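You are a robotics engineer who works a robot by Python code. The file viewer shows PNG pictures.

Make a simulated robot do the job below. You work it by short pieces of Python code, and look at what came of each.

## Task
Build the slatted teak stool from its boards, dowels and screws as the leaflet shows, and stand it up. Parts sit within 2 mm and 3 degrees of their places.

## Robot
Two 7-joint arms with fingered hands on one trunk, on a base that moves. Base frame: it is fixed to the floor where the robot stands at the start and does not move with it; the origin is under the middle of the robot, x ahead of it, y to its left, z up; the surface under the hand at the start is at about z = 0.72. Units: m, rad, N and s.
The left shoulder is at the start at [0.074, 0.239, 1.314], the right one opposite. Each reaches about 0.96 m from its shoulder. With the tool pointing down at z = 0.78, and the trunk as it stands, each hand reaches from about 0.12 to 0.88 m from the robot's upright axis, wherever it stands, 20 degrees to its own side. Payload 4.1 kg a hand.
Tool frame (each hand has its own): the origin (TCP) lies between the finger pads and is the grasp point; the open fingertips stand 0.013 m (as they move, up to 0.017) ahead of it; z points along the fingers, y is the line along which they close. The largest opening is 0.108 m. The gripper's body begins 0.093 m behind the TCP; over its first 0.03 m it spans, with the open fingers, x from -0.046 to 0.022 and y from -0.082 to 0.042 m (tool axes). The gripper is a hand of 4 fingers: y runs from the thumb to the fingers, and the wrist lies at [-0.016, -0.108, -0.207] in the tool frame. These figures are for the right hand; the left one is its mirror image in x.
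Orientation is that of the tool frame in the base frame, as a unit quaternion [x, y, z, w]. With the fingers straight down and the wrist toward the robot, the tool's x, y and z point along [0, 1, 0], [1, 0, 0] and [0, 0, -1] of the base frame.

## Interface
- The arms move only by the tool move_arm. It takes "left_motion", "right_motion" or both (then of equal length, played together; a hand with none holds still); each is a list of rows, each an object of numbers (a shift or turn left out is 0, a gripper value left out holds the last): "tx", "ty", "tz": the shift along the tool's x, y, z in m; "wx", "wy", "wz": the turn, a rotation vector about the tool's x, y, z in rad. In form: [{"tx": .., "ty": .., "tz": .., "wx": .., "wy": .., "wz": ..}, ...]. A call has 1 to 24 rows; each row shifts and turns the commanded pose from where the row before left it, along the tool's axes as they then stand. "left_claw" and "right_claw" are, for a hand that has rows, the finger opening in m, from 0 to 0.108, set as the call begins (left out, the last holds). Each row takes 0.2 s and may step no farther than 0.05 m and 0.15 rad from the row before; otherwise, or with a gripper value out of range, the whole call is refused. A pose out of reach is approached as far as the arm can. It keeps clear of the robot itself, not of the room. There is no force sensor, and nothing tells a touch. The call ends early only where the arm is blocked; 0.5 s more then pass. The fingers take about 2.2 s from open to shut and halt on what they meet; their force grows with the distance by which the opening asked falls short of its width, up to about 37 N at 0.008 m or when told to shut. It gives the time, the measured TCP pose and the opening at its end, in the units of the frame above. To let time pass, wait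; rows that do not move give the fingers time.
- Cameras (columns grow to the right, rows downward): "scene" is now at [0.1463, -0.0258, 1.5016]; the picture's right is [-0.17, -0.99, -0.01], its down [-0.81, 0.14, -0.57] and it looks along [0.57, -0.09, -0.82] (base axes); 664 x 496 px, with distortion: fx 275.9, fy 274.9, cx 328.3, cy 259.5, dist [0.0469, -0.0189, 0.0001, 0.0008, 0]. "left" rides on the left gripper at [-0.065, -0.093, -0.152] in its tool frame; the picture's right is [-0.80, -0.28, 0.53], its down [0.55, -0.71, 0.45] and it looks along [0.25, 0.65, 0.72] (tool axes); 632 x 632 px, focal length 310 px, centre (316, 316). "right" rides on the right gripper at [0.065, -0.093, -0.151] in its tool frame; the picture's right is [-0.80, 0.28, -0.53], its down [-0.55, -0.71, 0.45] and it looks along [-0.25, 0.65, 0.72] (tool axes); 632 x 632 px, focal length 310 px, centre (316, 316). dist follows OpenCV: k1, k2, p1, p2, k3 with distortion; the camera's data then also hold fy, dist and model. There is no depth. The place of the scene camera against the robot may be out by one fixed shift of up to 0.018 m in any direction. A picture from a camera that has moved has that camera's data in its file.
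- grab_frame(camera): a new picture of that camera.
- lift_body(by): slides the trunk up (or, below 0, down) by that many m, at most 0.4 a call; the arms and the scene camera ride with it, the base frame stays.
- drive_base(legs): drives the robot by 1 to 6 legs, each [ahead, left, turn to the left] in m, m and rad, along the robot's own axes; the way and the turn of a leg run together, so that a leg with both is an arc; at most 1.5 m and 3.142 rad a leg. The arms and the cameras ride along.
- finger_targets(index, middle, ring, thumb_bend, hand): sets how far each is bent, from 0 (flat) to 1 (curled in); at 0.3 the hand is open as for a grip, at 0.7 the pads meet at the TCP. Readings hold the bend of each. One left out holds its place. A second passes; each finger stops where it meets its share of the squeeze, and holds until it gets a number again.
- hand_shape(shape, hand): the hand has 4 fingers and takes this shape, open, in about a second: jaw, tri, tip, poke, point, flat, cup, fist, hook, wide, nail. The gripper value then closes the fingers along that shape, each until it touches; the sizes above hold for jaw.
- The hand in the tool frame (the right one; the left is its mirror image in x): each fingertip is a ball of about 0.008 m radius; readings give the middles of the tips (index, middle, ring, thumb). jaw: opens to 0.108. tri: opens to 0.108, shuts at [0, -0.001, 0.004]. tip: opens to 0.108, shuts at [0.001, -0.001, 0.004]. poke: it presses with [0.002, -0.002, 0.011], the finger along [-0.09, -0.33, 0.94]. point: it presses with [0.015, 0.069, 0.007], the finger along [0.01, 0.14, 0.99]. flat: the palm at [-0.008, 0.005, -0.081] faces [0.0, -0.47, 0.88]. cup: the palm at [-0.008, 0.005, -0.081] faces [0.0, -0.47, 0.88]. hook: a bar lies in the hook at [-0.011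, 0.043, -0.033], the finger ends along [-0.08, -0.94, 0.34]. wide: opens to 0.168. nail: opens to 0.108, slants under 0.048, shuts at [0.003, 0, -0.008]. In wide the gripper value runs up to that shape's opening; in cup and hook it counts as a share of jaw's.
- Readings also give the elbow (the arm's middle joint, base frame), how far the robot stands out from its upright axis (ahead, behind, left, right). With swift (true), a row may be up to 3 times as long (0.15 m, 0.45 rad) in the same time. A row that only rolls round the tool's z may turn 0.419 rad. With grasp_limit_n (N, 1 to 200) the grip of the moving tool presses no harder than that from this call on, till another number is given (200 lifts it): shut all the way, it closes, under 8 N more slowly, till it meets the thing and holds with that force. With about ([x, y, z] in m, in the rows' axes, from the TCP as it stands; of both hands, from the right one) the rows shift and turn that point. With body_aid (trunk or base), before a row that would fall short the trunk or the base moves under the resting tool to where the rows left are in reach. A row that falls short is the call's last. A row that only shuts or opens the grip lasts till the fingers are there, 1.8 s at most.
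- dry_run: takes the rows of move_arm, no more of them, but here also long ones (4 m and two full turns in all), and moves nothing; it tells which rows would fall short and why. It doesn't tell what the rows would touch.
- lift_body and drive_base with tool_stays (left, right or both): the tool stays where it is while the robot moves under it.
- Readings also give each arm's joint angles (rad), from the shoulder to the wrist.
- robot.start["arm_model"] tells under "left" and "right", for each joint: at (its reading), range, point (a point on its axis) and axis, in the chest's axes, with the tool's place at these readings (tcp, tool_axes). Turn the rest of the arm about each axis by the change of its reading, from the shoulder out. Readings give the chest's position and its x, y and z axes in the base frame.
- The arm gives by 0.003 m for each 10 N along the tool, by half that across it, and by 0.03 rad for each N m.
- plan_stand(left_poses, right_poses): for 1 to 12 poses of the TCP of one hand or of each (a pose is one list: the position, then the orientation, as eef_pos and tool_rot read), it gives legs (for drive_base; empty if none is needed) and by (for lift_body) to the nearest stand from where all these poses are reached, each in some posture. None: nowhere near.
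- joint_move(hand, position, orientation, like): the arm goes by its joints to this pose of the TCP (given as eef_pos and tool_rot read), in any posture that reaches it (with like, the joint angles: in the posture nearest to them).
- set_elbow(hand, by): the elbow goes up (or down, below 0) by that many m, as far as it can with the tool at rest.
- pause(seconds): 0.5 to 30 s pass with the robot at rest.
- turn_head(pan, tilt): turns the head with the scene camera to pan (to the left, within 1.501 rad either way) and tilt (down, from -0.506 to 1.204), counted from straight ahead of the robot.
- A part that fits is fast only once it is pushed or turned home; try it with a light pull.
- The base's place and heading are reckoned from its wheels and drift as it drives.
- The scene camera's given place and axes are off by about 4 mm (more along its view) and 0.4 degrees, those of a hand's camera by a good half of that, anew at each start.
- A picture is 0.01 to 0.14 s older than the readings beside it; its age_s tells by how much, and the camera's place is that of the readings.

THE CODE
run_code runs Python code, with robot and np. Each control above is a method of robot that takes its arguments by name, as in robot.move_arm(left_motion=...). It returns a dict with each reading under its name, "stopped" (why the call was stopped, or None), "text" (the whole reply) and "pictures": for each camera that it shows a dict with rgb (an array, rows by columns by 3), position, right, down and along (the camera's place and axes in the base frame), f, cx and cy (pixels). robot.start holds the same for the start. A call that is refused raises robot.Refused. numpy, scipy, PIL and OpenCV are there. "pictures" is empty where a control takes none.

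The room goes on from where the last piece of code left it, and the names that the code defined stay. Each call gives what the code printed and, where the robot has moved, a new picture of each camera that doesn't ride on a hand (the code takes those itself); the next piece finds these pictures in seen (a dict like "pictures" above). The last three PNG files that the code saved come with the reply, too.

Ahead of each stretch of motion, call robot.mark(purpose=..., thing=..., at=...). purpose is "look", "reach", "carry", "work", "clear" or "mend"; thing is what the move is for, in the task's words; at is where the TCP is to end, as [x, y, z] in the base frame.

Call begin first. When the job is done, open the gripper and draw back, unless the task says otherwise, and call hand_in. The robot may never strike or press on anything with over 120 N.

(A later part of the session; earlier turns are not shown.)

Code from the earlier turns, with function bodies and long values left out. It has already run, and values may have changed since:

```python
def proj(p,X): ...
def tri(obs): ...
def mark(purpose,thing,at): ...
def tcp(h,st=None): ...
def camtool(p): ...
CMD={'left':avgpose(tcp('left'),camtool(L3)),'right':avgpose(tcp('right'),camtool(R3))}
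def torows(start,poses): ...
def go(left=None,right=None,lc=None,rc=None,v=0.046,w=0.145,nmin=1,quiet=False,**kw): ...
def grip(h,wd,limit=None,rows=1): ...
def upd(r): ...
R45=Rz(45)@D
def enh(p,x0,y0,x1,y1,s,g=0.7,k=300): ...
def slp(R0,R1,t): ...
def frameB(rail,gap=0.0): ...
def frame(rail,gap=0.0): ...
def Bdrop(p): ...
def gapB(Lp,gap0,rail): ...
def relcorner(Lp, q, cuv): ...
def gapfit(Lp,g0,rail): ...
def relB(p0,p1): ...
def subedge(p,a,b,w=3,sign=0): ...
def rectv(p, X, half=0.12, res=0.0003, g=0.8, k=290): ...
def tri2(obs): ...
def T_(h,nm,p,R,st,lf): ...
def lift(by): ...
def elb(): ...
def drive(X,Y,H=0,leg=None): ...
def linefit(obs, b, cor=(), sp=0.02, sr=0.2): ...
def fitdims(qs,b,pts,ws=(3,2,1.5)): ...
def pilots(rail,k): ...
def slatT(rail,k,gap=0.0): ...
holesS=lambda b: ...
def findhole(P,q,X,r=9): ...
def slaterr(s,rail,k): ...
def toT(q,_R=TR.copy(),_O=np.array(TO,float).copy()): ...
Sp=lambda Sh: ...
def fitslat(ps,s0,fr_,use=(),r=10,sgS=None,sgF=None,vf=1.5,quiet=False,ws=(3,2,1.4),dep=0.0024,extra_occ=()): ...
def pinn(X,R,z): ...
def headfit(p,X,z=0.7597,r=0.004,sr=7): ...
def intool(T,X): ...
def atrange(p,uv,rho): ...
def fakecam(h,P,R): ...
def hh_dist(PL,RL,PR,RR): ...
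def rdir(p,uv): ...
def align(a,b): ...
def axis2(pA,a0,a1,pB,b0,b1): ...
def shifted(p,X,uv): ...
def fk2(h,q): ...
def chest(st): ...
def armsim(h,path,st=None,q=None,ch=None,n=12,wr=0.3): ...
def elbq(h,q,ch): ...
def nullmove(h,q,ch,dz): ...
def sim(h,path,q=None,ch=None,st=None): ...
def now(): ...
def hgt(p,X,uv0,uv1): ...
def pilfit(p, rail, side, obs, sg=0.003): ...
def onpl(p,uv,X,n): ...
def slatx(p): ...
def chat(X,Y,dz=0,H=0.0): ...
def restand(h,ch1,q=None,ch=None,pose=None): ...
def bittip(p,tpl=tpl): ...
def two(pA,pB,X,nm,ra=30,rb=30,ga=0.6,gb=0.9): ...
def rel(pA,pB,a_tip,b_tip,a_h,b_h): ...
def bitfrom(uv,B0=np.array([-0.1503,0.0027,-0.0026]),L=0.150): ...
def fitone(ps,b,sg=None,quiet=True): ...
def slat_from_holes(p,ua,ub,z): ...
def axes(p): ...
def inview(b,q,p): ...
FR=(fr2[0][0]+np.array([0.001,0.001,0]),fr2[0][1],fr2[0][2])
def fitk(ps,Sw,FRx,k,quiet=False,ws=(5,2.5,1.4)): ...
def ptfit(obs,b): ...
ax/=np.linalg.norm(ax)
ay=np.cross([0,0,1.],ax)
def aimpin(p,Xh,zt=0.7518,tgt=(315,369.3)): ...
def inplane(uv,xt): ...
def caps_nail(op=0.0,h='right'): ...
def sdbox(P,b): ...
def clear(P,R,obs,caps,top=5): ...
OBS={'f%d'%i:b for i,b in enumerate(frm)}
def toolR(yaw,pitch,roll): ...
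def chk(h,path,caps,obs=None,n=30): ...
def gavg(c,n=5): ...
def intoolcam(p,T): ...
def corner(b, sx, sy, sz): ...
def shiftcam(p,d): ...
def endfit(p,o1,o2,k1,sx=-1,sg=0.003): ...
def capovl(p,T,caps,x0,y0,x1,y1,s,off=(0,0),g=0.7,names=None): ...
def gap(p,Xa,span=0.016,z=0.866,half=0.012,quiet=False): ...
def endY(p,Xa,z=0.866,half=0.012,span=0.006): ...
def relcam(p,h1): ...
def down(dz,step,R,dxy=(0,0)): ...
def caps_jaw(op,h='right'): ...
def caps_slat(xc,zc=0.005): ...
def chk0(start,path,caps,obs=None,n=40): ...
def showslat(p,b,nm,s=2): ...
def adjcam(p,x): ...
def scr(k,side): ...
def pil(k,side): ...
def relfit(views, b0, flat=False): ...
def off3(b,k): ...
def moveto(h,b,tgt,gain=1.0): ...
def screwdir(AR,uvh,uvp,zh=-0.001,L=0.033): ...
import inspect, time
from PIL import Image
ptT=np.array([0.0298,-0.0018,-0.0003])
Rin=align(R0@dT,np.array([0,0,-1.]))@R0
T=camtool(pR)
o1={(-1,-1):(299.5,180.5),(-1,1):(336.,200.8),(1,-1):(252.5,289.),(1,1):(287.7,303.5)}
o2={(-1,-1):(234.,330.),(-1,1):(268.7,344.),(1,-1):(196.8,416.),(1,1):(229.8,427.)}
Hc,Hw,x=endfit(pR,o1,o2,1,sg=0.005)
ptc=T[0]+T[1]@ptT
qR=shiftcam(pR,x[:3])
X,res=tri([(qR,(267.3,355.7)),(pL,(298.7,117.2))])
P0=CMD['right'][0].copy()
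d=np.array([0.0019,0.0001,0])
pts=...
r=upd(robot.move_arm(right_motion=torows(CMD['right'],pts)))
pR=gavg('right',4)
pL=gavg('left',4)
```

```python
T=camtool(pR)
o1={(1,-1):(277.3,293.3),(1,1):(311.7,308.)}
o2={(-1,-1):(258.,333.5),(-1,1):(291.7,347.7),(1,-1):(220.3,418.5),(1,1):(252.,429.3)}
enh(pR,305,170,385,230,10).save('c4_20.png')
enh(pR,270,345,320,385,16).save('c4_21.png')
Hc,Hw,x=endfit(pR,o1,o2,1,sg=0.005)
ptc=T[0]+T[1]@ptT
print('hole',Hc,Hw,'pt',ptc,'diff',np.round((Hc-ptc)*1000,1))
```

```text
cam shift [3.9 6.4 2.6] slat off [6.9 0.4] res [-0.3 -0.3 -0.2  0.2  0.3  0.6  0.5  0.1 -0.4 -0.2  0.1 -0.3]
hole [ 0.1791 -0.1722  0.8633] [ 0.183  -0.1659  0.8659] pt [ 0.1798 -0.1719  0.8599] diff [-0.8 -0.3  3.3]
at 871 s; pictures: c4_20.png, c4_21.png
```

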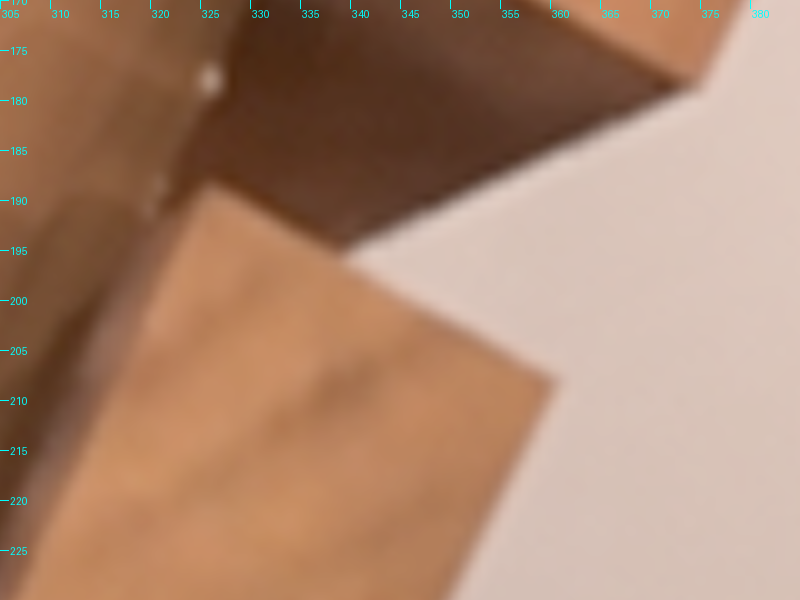

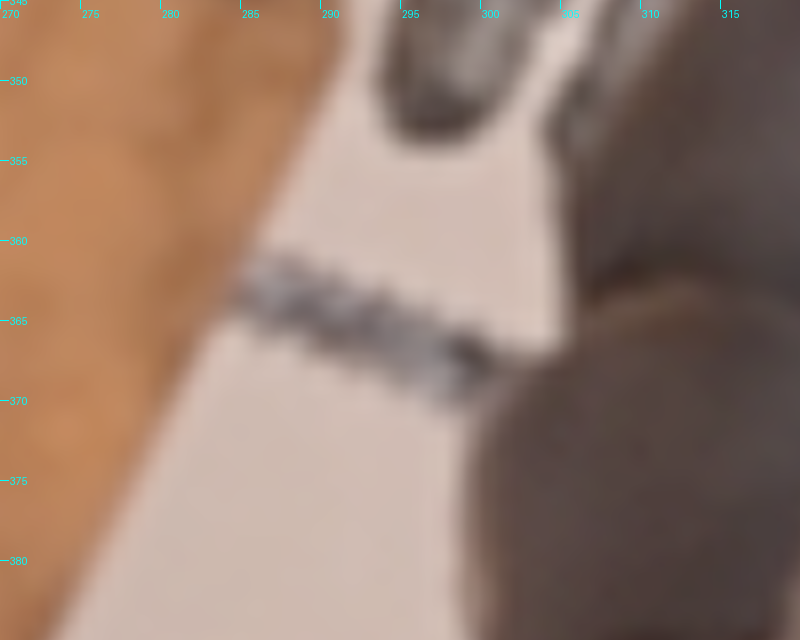

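```python
P0=CMD['right'][0].copy()
d=np.array([-0.0005,0.0,0])
pts=[(P0+d+[0,0,-0.0017*i],Rin) for i in (1,2,3)]
r=upd(robot.move_arm(right_motion=torows(CMD['right'],pts))); CMD['right']=pts[-1]
print(r.get('stopped'),np.round((tcp('right')[0]-CMD['right'][0])*1000,1),r['right_fingertips'])
time.sleep(0.4)
pR=gavg('right',4); pL=gavg('left',4)
enh(pR,215,180,390,445,3).save('c4_22.png')
enh(pR,255,280,335,380,9).save('c4_23.png')
enh(pL,265,80,335,150,12).save('c4_24.png')
```

```text
None [ 0.5 -1.9 -0.3] [[0.0036, 0.0058, -0.0073], [-0.0088, -0.0027, -0.0611], [-0.0276, -0.0048, -0.0696], [0.0018, -0.0062, -0.0092]]
at 871 s; pictures: scene, c4_22.png, c4_23.png, c4_24.png
```

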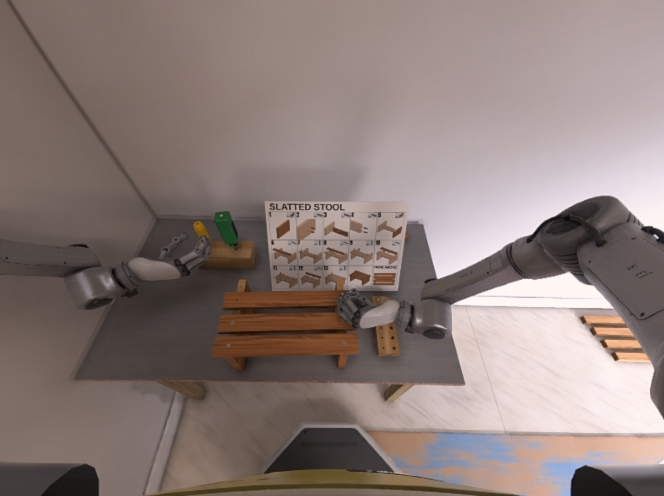

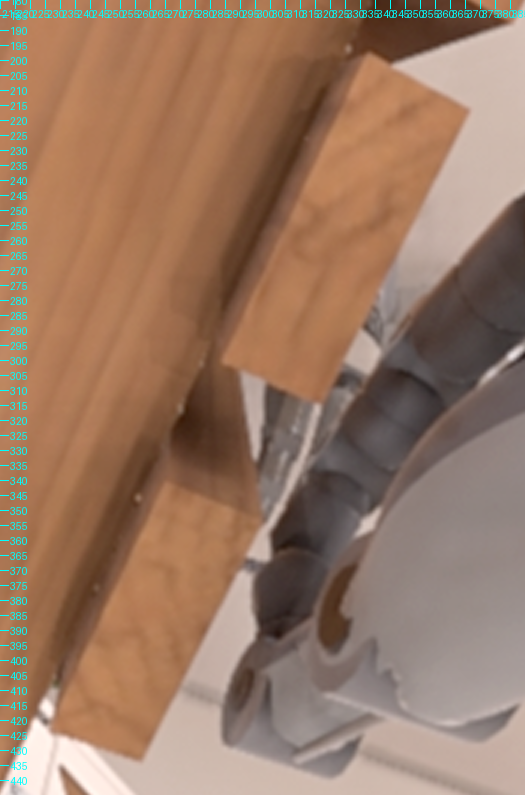

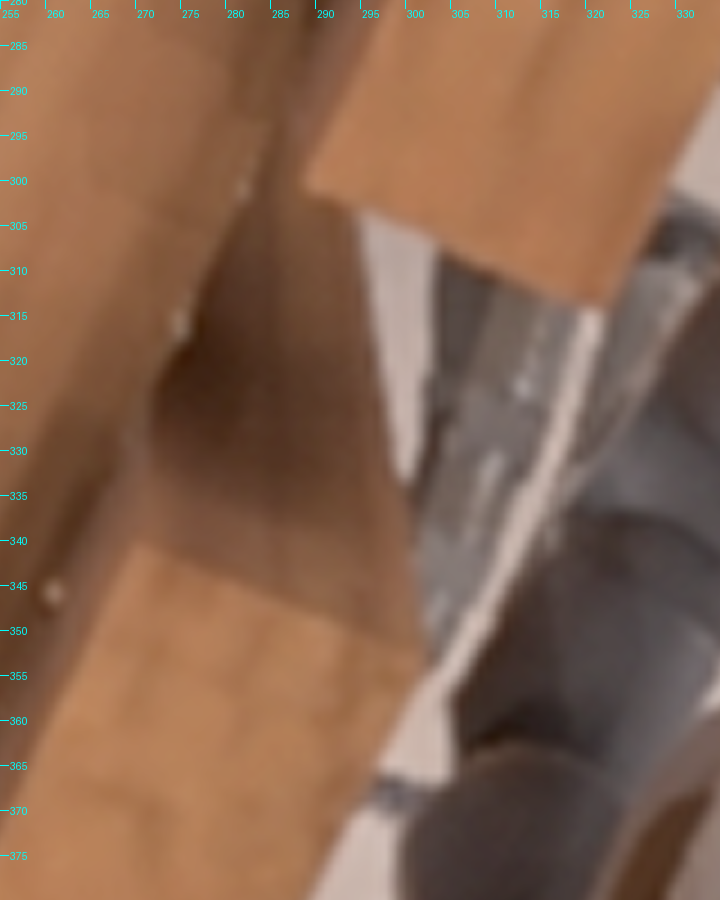

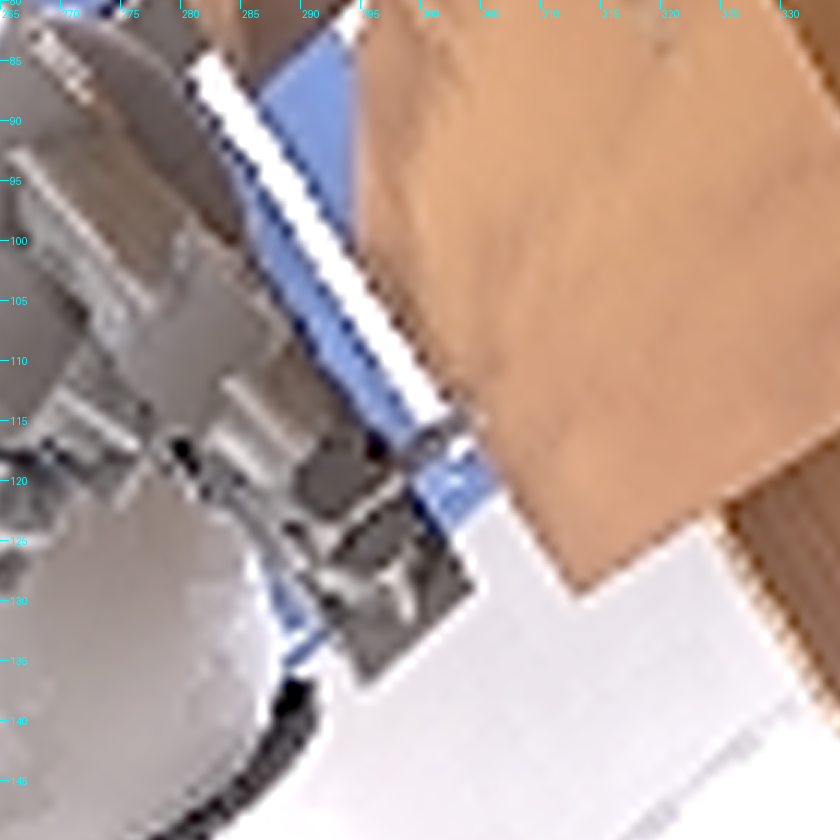

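```python
P0=CMD['right'][0].copy()
mark('work','slat 3',P0-0.007*ax)
pts=[(P0-0.00125*i*ax,Rin) for i in range(1,6)]
r=upd(robot.move_arm(right_motion=torows(CMD['right'],pts))); CMD['right']=pts[-1]
print(r.get('stopped'),np.round((tcp('right')[0]-CMD['right'][0])*1000,1),r['right_fingertips'])
time.sleep(0.4)
pR=gavg('right',4); pL=gavg('left',4)
enh(pR,265,290,345,390,9).save('c4_25.png')
W=Image.new('RGB',(1400,560)); W.paste(enh(pR,215,400,285,456,10),(0,0)); W.paste(enh(pR,315,190,385,246,10),(700,0)); W.save('c4_26.png')
enh(pL,265,80,335,150,12).save('c4_27.png')
```

```text
None [ 0.4 -1.5 -0.2] [[0.0036, 0.0058, -0.0073], [-0.0088, -0.0027, -0.0611], [-0.0276, -0.0048, -0.0696], [0.0018, -0.0062, -0.0092]]
at 873 s; pictures: scene, c4_25.png, c4_26.png, c4_27.png
```

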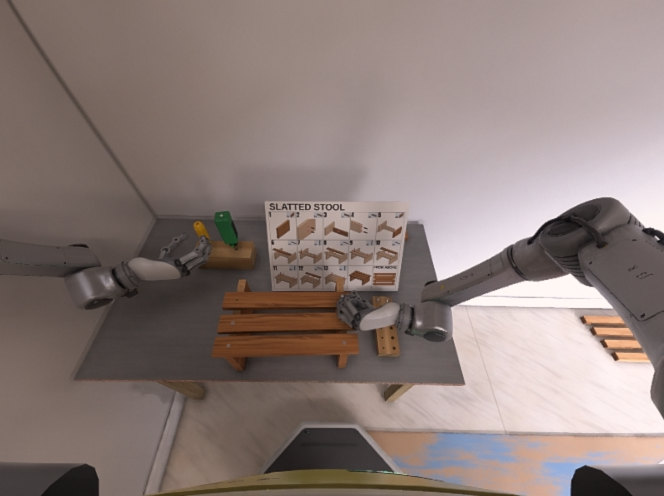

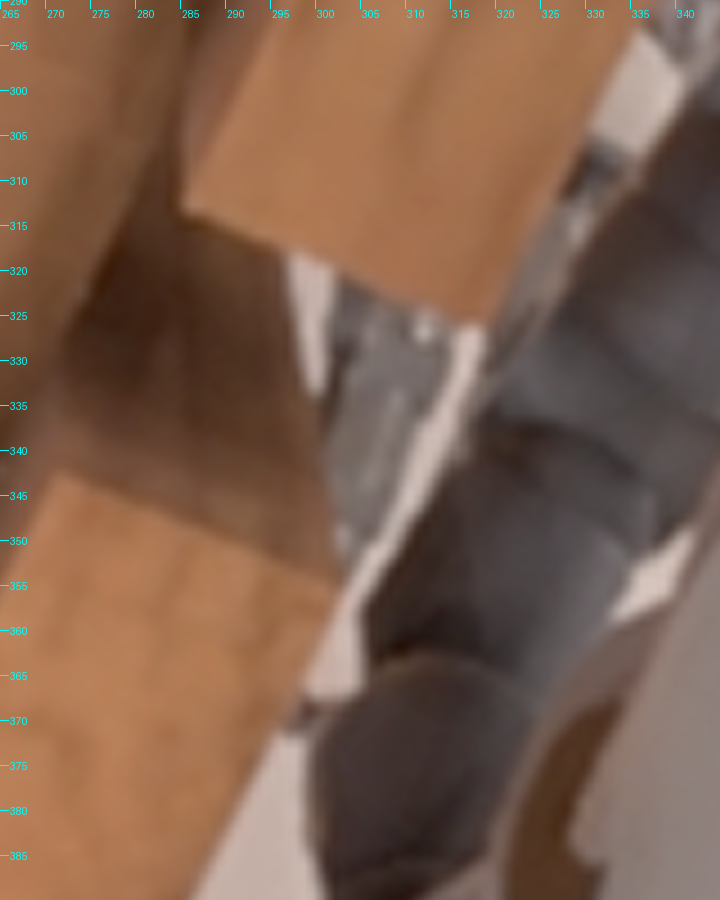

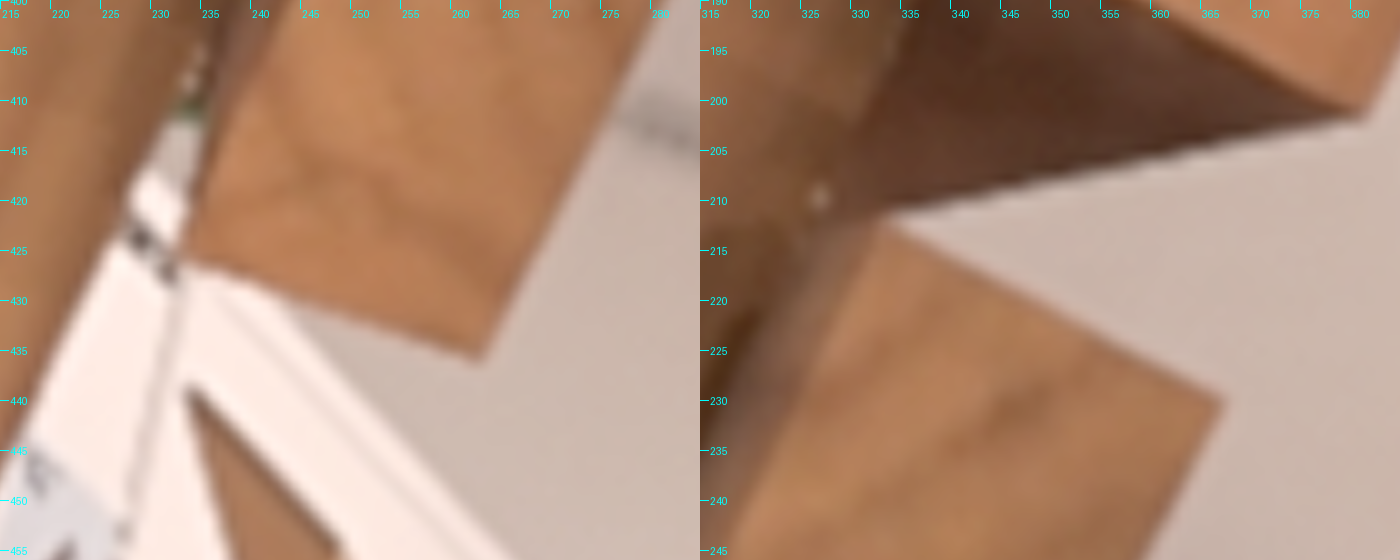

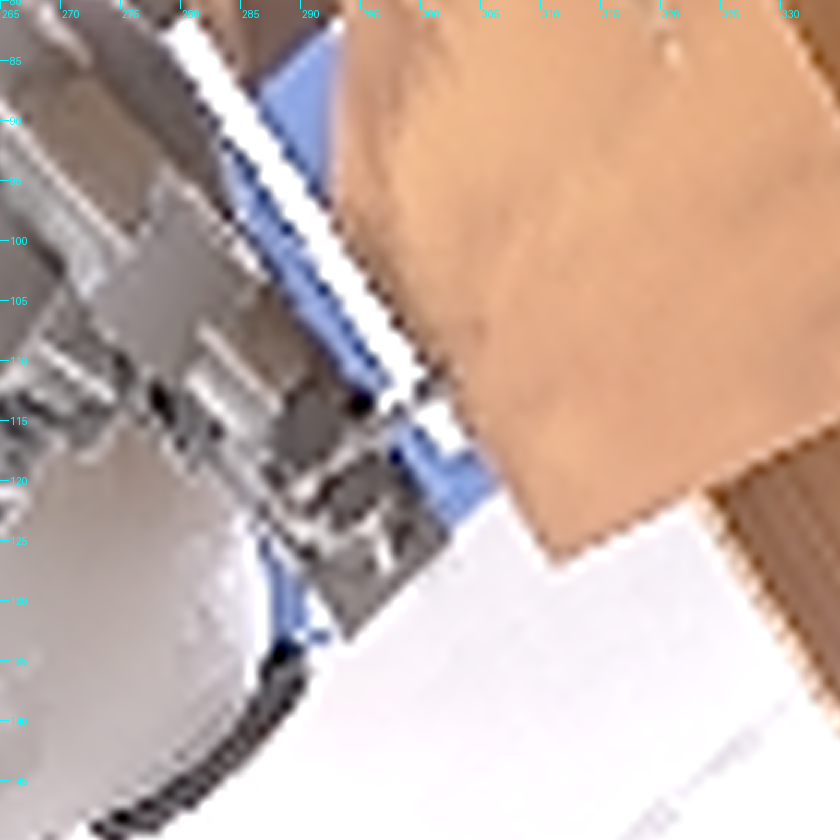

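```python
T=camtool(pR)
o1={(-1,-1):(333.,211.5),(-1,1):(367.7,230.),(1,-1):(285.3,313.3),(1,1):(318.5,326.3)}
o2={(-1,-1):(271.3,342.3),(-1,1):(303.5,355.3),(1,-1):(233.,425.7),(1,1):(263.5,436.5)}
Hc,Hw,x=endfit(pR,o1,o2,1,sg=0.005)
ptc=T[0]+T[1]@ptT
print('hole',Hc,Hw,'pt',ptc,'diff',np.round((Hc-ptc)*1000,1))
```

```text
cam shift [3.7 5.  1.8] slat off [ 2.6 -0. ] res [-0.3 -0.  -0.3 -0.5 -0.  -0.5  0.   0.8  0.1  0.4  0.7  0.6 -0.5 -0.2  0.4 -0.6]
hole [ 0.1749 -0.1714  0.864 ] [ 0.1786 -0.1664  0.8659] pt [ 0.1733 -0.1719  0.8538] diff [ 1.6  0.5 10.2]
at 873 s; pictures: none, as the robot has not moved
```

```python
P0=CMD['right'][0].copy()
pts=[(P0-0.0009*i*ax,Rin) for i in range(1,4)]
r=upd(robot.move_arm(right_motion=torows(CMD['right'],pts))); CMD['right']=pts[-1]
print(r.get('stopped'),np.round((tcp('right')[0]-CMD['right'][0])*1000,1),r['right_fingertips'])
time.sleep(0.4)
pR=gavg('right',4); pL=gavg('left',4)
enh(pR,265,290,345,390,9).save('c4_28.png')
W=Image.new('RGB',(1400,560)); W.paste(enh(pR,215,400,285,456,10),(0,0)); W.paste(enh(pR,315,190,385,246,10),(700,0)); W.save('c4_29.png')
```

```text
None [-0.7 -0.3 -0. ] [[0.0036, 0.0058, -0.0073], [-0.0088, -0.0027, -0.0611], [-0.0276, -0.0048, -0.0696], [0.0018, -0.0062, -0.0092]]
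at 873 s; pictures: scene, c4_28.png, c4_29.png
```

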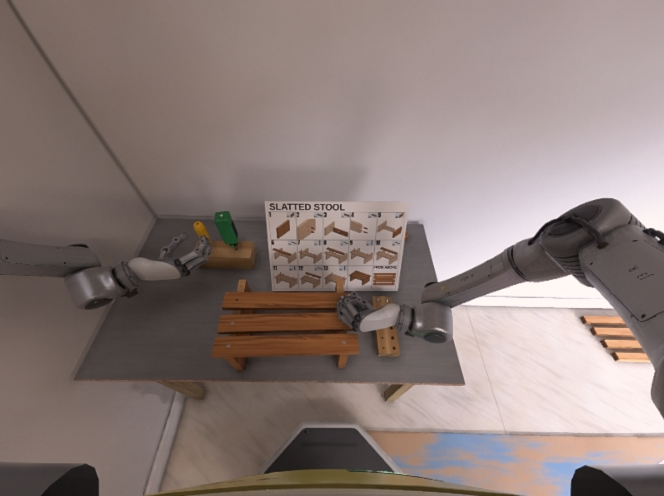

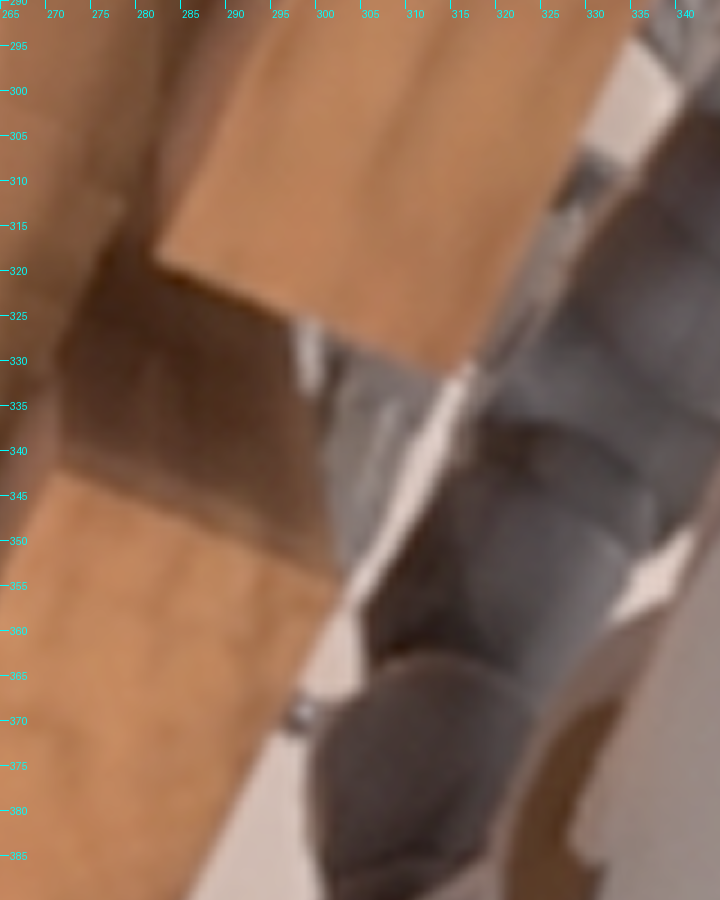

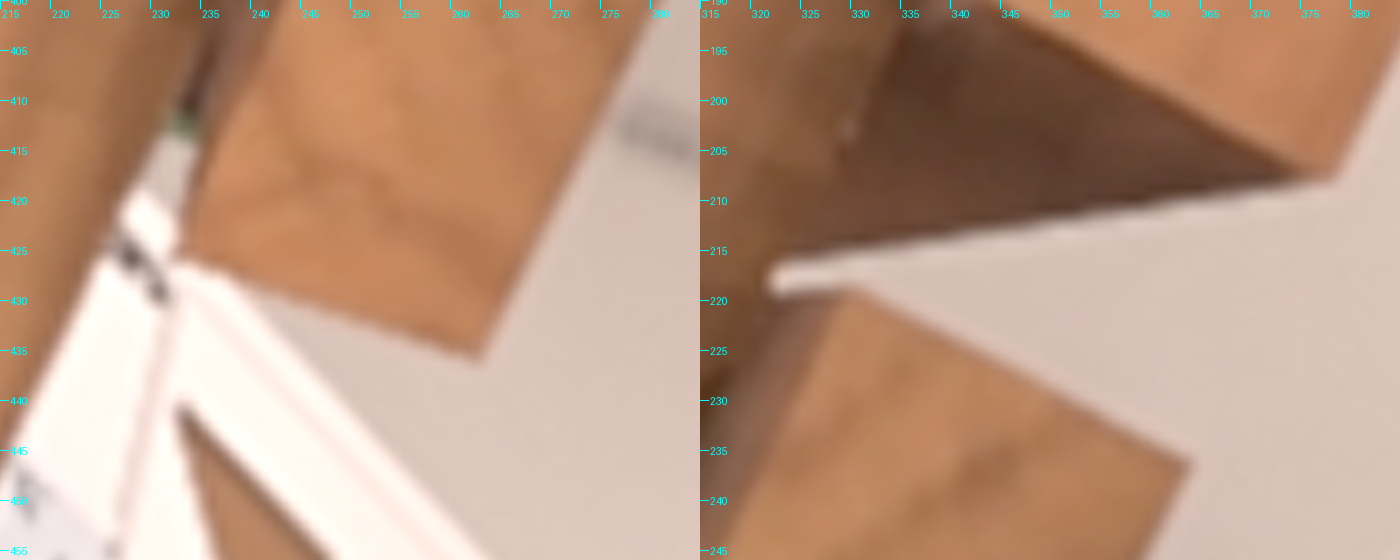

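```python
T=camtool(pR)
o1={(-1,-1):(329.7,218.3),(-1,1):(364.3,236.3),(1,-1):(282.,319.),(1,1):(315.3,332.)}
o2={(-1,-1):(271.2,342.2),(-1,1):(303.3,355.2),(1,-1):(232.5,425.6),(1,1):(263.3,436.4)}
Hc,Hw,x=endfit(pR,o1,o2,1,sg=0.005)
ptc=T[0]+T[1]@ptT
print('hole',Hc,Hw,'pt',ptc,'diff',np.round((Hc-ptc)*1000,1))
enh(pL,265,10,395,160,6).save('c4_30.png')
```

```text
cam shift [4.3 4.8 1. ] slat off [0.1 0.2] res [-0.3 -0.1 -0.4 -0.3  0.3 -0.4  0.2  0.7 -0.1  0.2  0.6  0.4 -0.4 -0.1  0.3 -0.4]
hole [ 0.1718 -0.1711  0.8648] [ 0.1761 -0.1663  0.8659] pt [ 0.1699 -0.1718  0.8548] diff [ 2.   0.7 10. ]
at 873 s; pictures: c4_30.png
```

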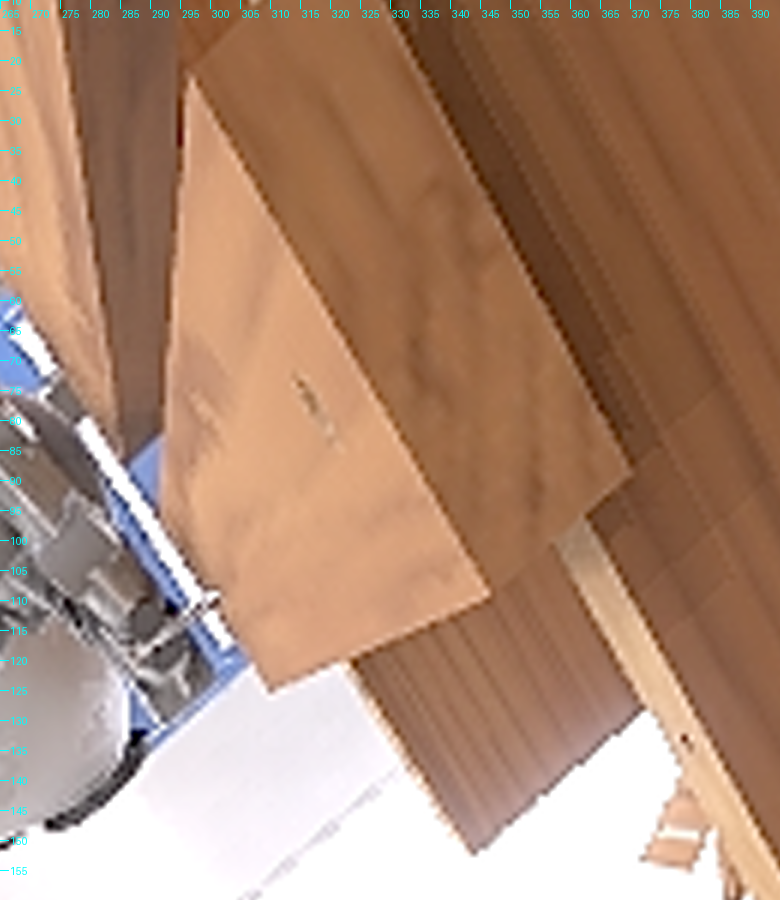

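```python
P0=CMD['right'][0].copy()
P1=P0+0.001*ax+[0,0,0.001]
r=upd(robot.move_arm(right_motion=torows(CMD['right'],[(P1,Rin)]))); CMD['right']=(P1,Rin)
mark('clear','screw for slat 3',P1+[0,0,0.04])
r=grip('right',0.014)
time.sleep(0.4)
pR=gavg('right',4); pL=gavg('left',4)
enh(pR,265,290,345,390,9).save('c4_31.png')
enh(pL,265,80,335,150,12).save('c4_32.png')
```

```text
right grip 0.0142 bend [0.71, 0.94, 0.95, 0.3] tips [[0.0017, 0.0165, -0.0069], [-0.0089, -0.0041, -0.0528], [-0.0271, -0.0079, -0.0601], [0.0007, -0.0159, -0.0096]]
at 875 s; pictures: scene, c4_31.png, c4_32.png
```

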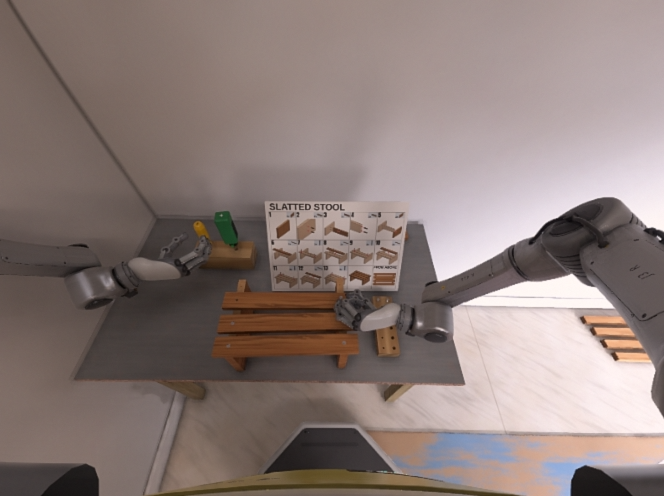

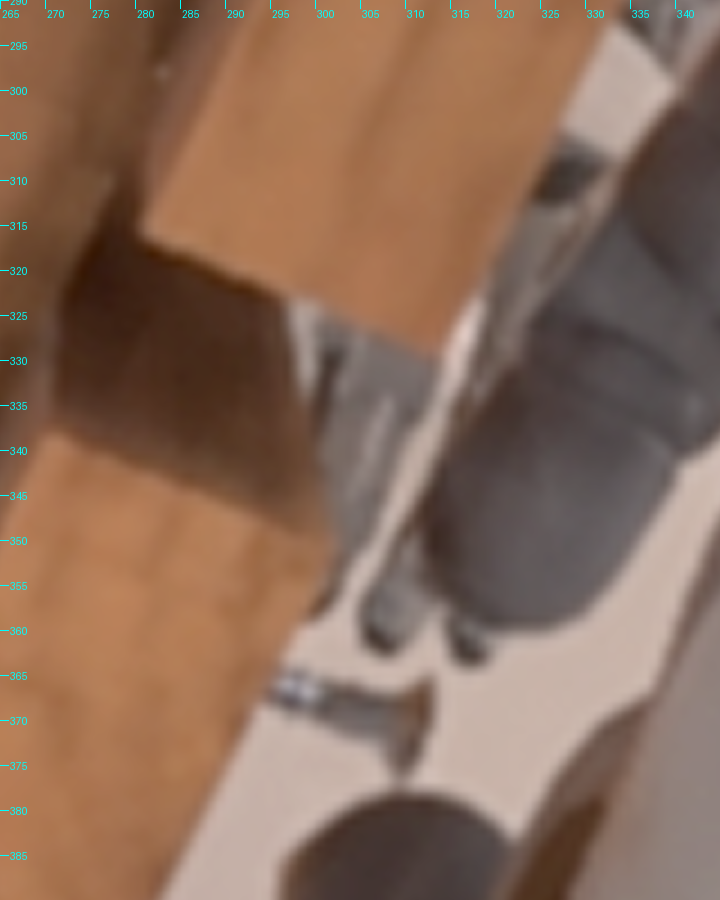

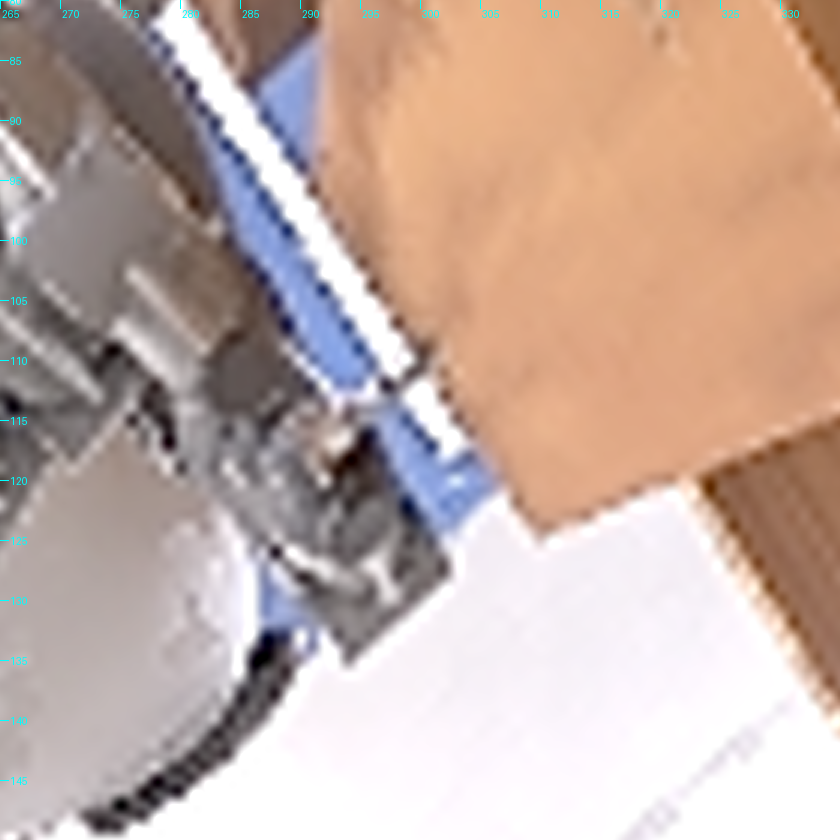

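```python
W=Image.new('RGB',(1400,560)); W.paste(enh(pR,215,400,285,456,10),(0,0)); W.paste(enh(pR,315,190,385,246,10),(700,0)); W.save('c4_33.png')
enh(pR,285,355,325,385,22).save('c4_34.png')
o1={(1,-1):(280.5,316.5),(1,1):(313.5,329.5)}
o2={(-1,-1):(270.,337.7),(-1,1):(302.3,350.7)}
Hc,Hw,x=endfit(pR,o1,o2,1,sg=0.005)
```

```text
cam shift [3.2 2.4 0.8] slat off [-0.3  1.2] res [ 0.2 -0.4 -0.3  0.4  0.2  0.  -0.1  0. ]
at 875 s; pictures: c4_33.png, c4_34.png
```

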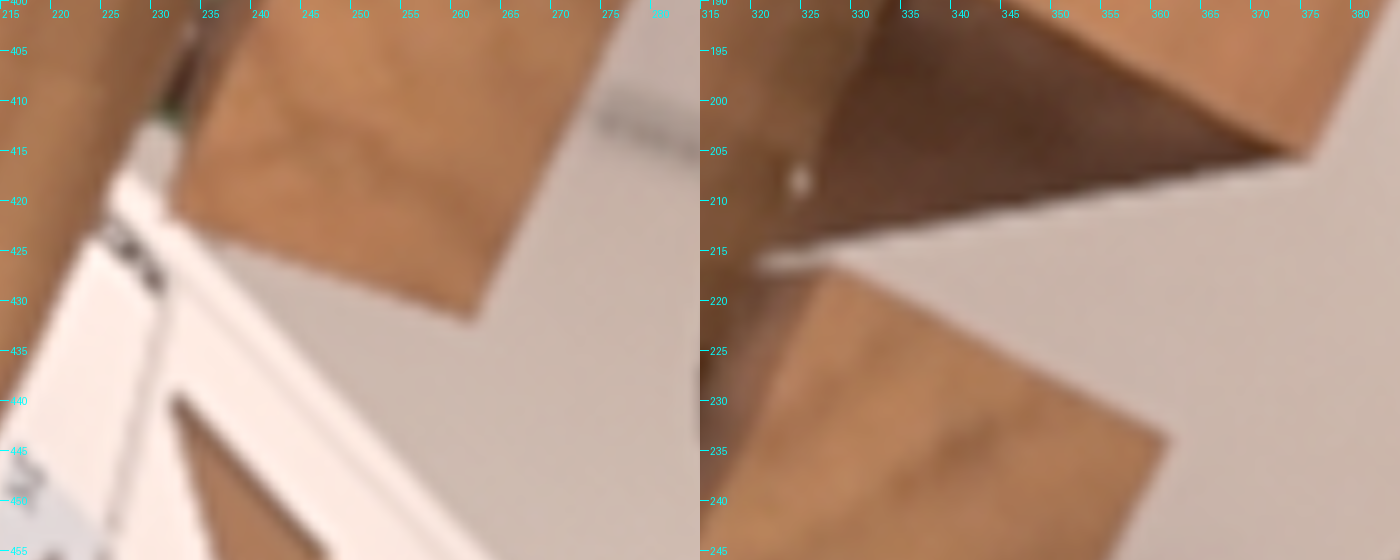

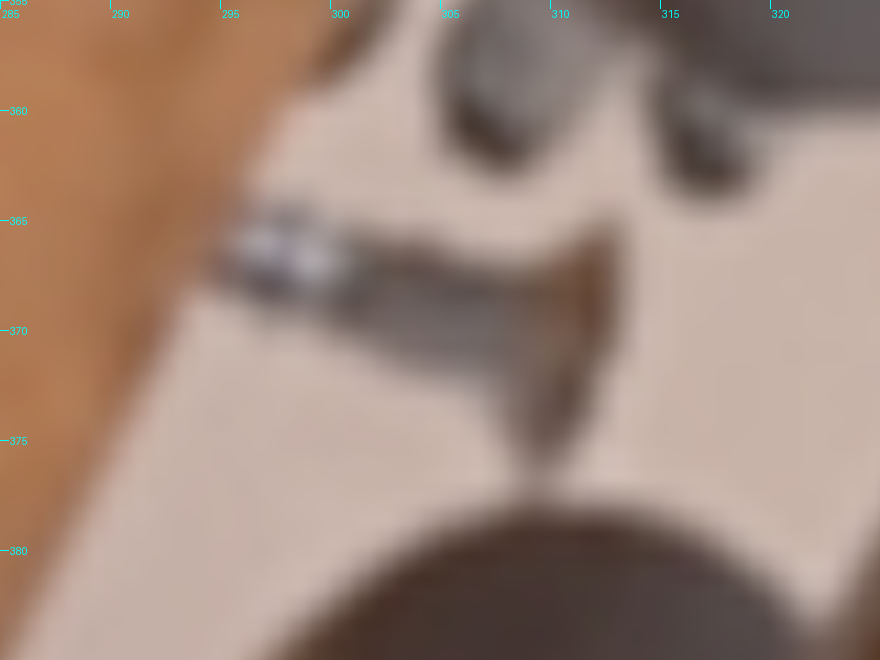

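```python
o1={(-1,-1):(328.,216.),(-1,1):(362.3,233.8),(1,-1):(280.5,316.5),(1,1):(313.5,329.5)}
o2={(-1,-1):(270.,337.7),(-1,1):(302.3,350.7),(1,-1):(231.7,421.5),(1,1):(262.5,432.4)}
Hc,Hw,x=endfit(pR,o1,o2,1,sg=0.005)
print(Hc,Hw,proj(pR,Hc))
for dz in (0.016,0.019): print(dz,proj(pR,Hc+[0,0,dz]))
rho=np.linalg.norm((Hc-pR['position'])[:2])
print(np.round((atrange(pR,np.array([311.3,371.]),rho)-Hc)*1000,1),np.round((atrange(pR,np.array([296.,366.5]),rho)-Hc)*1000,1))
```

```text
cam shift [3.7 4.9 1.1] slat off [-0.6  0.6] res [-0.6 -0.3 -0.4 -0.3  0.1 -0.4  0.2  0.7  0.2  0.3  0.6  0.6 -0.3 -0.2  0.3 -0.5]
[ 0.1717 -0.1708  0.8648] [ 0.1754 -0.166   0.8659] [282.4607 361.0775]
0.016 [307.3655 370.8746]
0.019 [311.9318 372.6709]
[-0.7  0.3 18.3] [ 0.  -0.   8.6]
at 875 s; pictures: none, as the robot has not moved
```

```python
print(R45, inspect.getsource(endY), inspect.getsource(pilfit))
P0=CMD['right'][0].copy()
hd3=Hw+[0,0,0.0185]
OB=dict(OBS); OB['s3']=(slatT(FR,2,0)[0]+0.004*ax,OBS['s3'][1],OBS['s3'][2]); OB['scr']=(Hw+[0,0,0.0095],np.eye(3),[0.008,0.008,0.019])
Pv=np.array([Hw[0]+0.002,Hw[1]-0.004,0.903])
path=[(P0+[0,0,0.012],Rin),(P0+[0,0,0.03],slp(Rin,R45,0.15)),(np.array([Pv[0],Pv[1],0.915]),slp(Rin,R45,0.7)),(Pv,R45)]
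chk('right',path,caps_nail(0.018),OB,n=60)
sim('right',path,st=now())
```

```text
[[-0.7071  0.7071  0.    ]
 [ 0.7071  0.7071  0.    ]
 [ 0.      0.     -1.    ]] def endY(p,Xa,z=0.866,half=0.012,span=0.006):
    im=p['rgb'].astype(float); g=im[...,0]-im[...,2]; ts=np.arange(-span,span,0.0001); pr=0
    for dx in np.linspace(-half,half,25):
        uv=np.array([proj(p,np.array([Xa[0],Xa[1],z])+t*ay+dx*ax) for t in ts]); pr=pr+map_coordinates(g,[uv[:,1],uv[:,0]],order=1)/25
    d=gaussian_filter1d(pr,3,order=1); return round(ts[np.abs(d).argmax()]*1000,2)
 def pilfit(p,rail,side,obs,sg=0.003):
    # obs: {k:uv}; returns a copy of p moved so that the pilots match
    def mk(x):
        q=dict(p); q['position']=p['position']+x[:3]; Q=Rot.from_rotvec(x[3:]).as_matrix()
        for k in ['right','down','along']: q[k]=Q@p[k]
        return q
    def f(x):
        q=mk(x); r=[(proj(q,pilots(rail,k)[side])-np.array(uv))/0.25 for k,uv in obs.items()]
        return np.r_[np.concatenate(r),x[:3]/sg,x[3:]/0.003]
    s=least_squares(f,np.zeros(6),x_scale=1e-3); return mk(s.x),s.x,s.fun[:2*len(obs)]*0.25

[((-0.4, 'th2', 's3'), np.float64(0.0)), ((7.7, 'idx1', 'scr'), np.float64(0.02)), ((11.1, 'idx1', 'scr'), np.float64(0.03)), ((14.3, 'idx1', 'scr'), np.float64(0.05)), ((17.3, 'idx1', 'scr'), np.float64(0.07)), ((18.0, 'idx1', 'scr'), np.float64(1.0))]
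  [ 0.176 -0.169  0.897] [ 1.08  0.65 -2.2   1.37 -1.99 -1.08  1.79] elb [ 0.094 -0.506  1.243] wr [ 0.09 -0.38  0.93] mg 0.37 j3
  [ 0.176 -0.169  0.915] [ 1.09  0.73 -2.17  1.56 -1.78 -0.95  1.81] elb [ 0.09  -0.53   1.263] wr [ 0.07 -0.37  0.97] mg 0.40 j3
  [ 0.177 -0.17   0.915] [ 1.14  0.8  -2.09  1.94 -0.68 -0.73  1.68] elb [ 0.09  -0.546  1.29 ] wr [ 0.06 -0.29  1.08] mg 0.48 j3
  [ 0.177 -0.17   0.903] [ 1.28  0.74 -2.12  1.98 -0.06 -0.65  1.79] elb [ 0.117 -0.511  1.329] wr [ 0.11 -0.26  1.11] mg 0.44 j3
at 875 s; pictures: none, as the robot has not moved
```

```python
mark('clear','screw for slat 3',Pv)
go(right=path,rc=0.018,v=0.025,w=0.13)
time.sleep(0.4)
pR=gavg('right',5); pL=gavg('left',4)
Image.fromarray(np.asarray(pR['rgb']).astype(np.uint8)).save('c4_35.png')
u_=np.round(proj(pR,Hw+[0,0,0.008])).astype(int); print(u_)
enh(pR,u_[0]-40,u_[1]-40,u_[0]+40,u_[1]+40,10).save('c4_36.png')
enh(pL,280,95,320,130,20).save('c4_37.png')
s2R=scr(1,'R'); print(s2R)
gap(pR,s2R+0.029*ax)
gap(pR,s2R+0.029*ax+0.06*ay)
print('end2',endY(pR,s2R-0.0354*ay),'end3',endY(pR,s2R+0.058*ax-0.0354*ay),'end1',endY(pR,s2R-0.058*ax-0.0354*ay))
```

```text
rows 17 t 879.9
right tcp [ 0.1771 -0.1717  0.9046] off(mm) [-0.3 -1.7  1.6] rot(mrad) [-0.  4. -1.] grip 0.0172 q [ 1.21  0.75 -2.04  2.01 -0.   -0.72  1.66]
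[283 385]
[ 0.1181 -0.1687  0.8657]
edges -5.2 7.5 gap 12.7 grad [-3.7  4.6]
edges -5.0 9.3 gap 14.3 grad [-4.5  4.6]
end2 -1.9 end3 5.2 end1 -1.5
at 880 s; pictures: scene, c4_35.png, c4_36.png, c4_37.png
```

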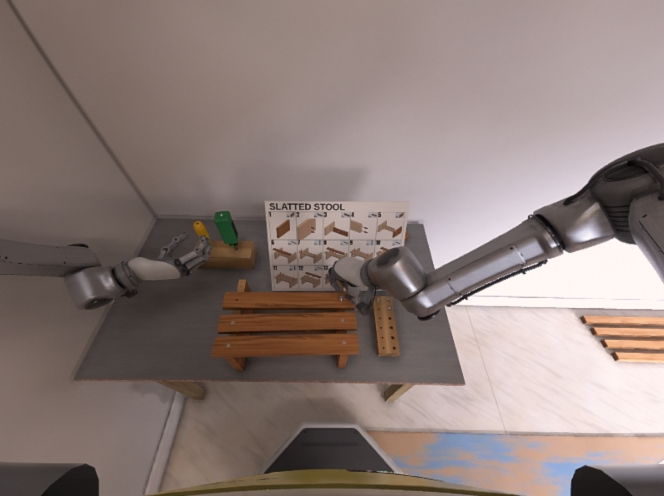

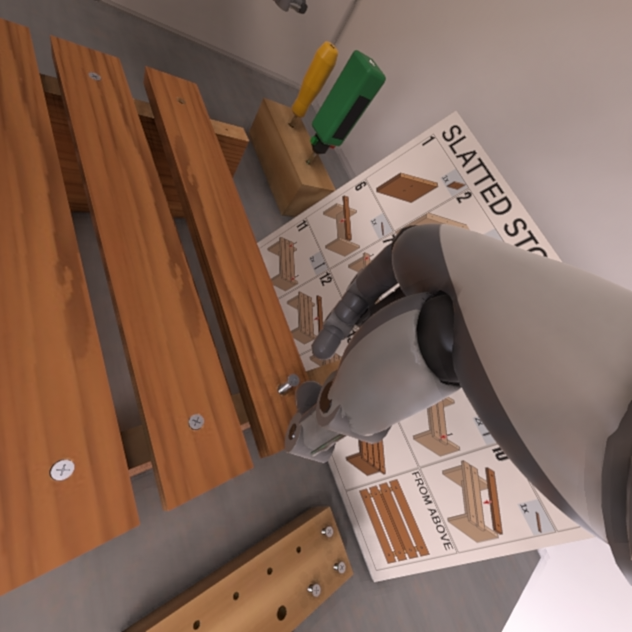

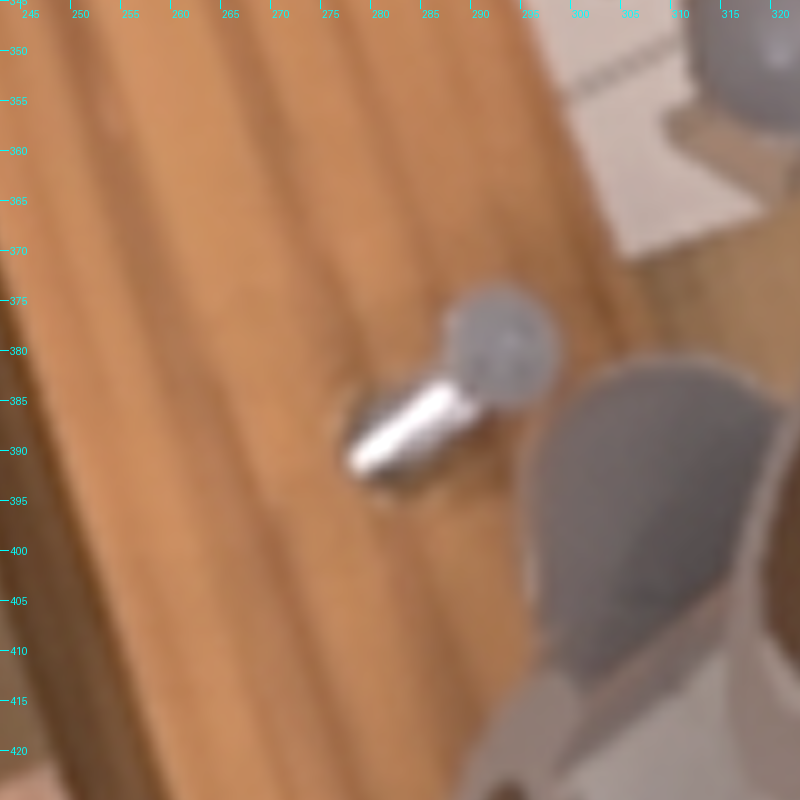

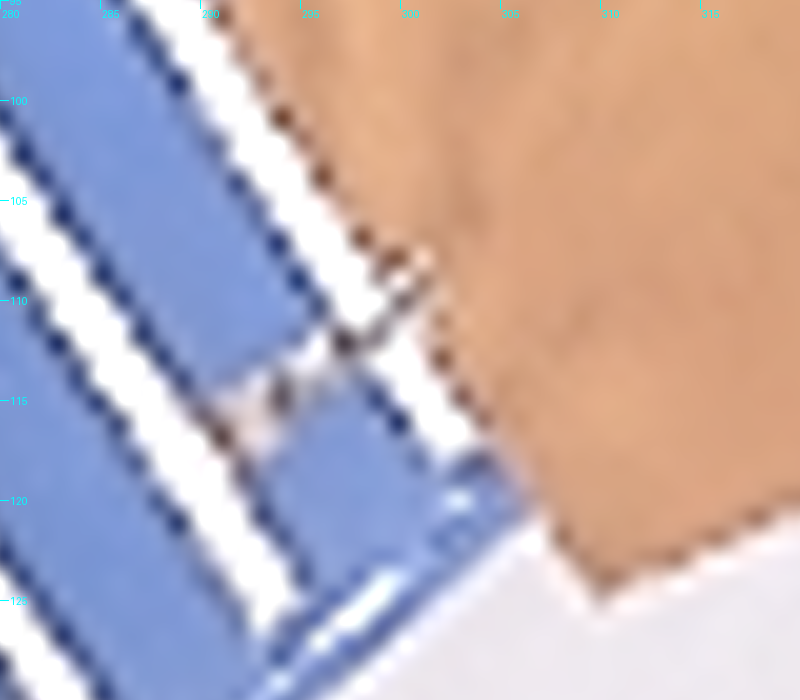

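```python
h1,uv1,_=headfit(pR,scr(0,'R'),z=0.866,sr=9); h2,uv2,_=headfit(pR,scr(1,'R'),z=0.866,sr=6)
print(h1,h2,uv1,uv2,np.linalg.norm(h2-h1))
tg=h2+(h2-h1)/np.linalg.norm(h2-h1)*0.058
print('target',tg,proj(pR,tg),[np.round(proj(pR,tg+[0,0,dz]),1) for dz in (0.016,0.019)])
hh,uvh,_=headfit(pR,tg,z=0.8845,sr=6); print('head',hh,uvh,np.round((hh-tg)*1000,1))
for nm,Xa,hf in [('1',h1,0.012),('2',h2,0.012),('2b',h2+0.014*ax,0.006),('3',tg-0.014*ax,0.006)]:
    print(nm,endY(pR,Xa-0.0354*ay,half=hf))
im=enh(pR,268,375,298,403,28)
from PIL import ImageDraw
dr=ImageDraw.Draw(im)
for t in np.linspace(0,2*np.pi,40):
    q=(proj(pR,tg+0.0042*np.array([np.cos(t),np.sin(t),0]))-[268,375])*28
    dr.ellipse([q[0]-1.5,q[1]-1.5,q[0]+1.5,q[1]+1.5],fill=(0,255,0))
im.save('c4_38.png')
```

```text
[ 0.0592 -0.1721  0.866 ] [ 0.1185 -0.17    0.866 ] [ 62.1481 469.449 ] [196.0238 421.2404] 0.059357294502787615
target [ 0.1764 -0.168   0.866 ] [280.5383 390.8067] [array([291.5, 384.1]), array([293.7, 382.7])]
head [ 0.1772 -0.1658  0.8845] [293.1288 379.4515] [ 0.7  2.2 18.5]
1 -0.1
2 -0.6
2b -0.6
3 0.7
at 880 s; pictures: c4_38.png
```

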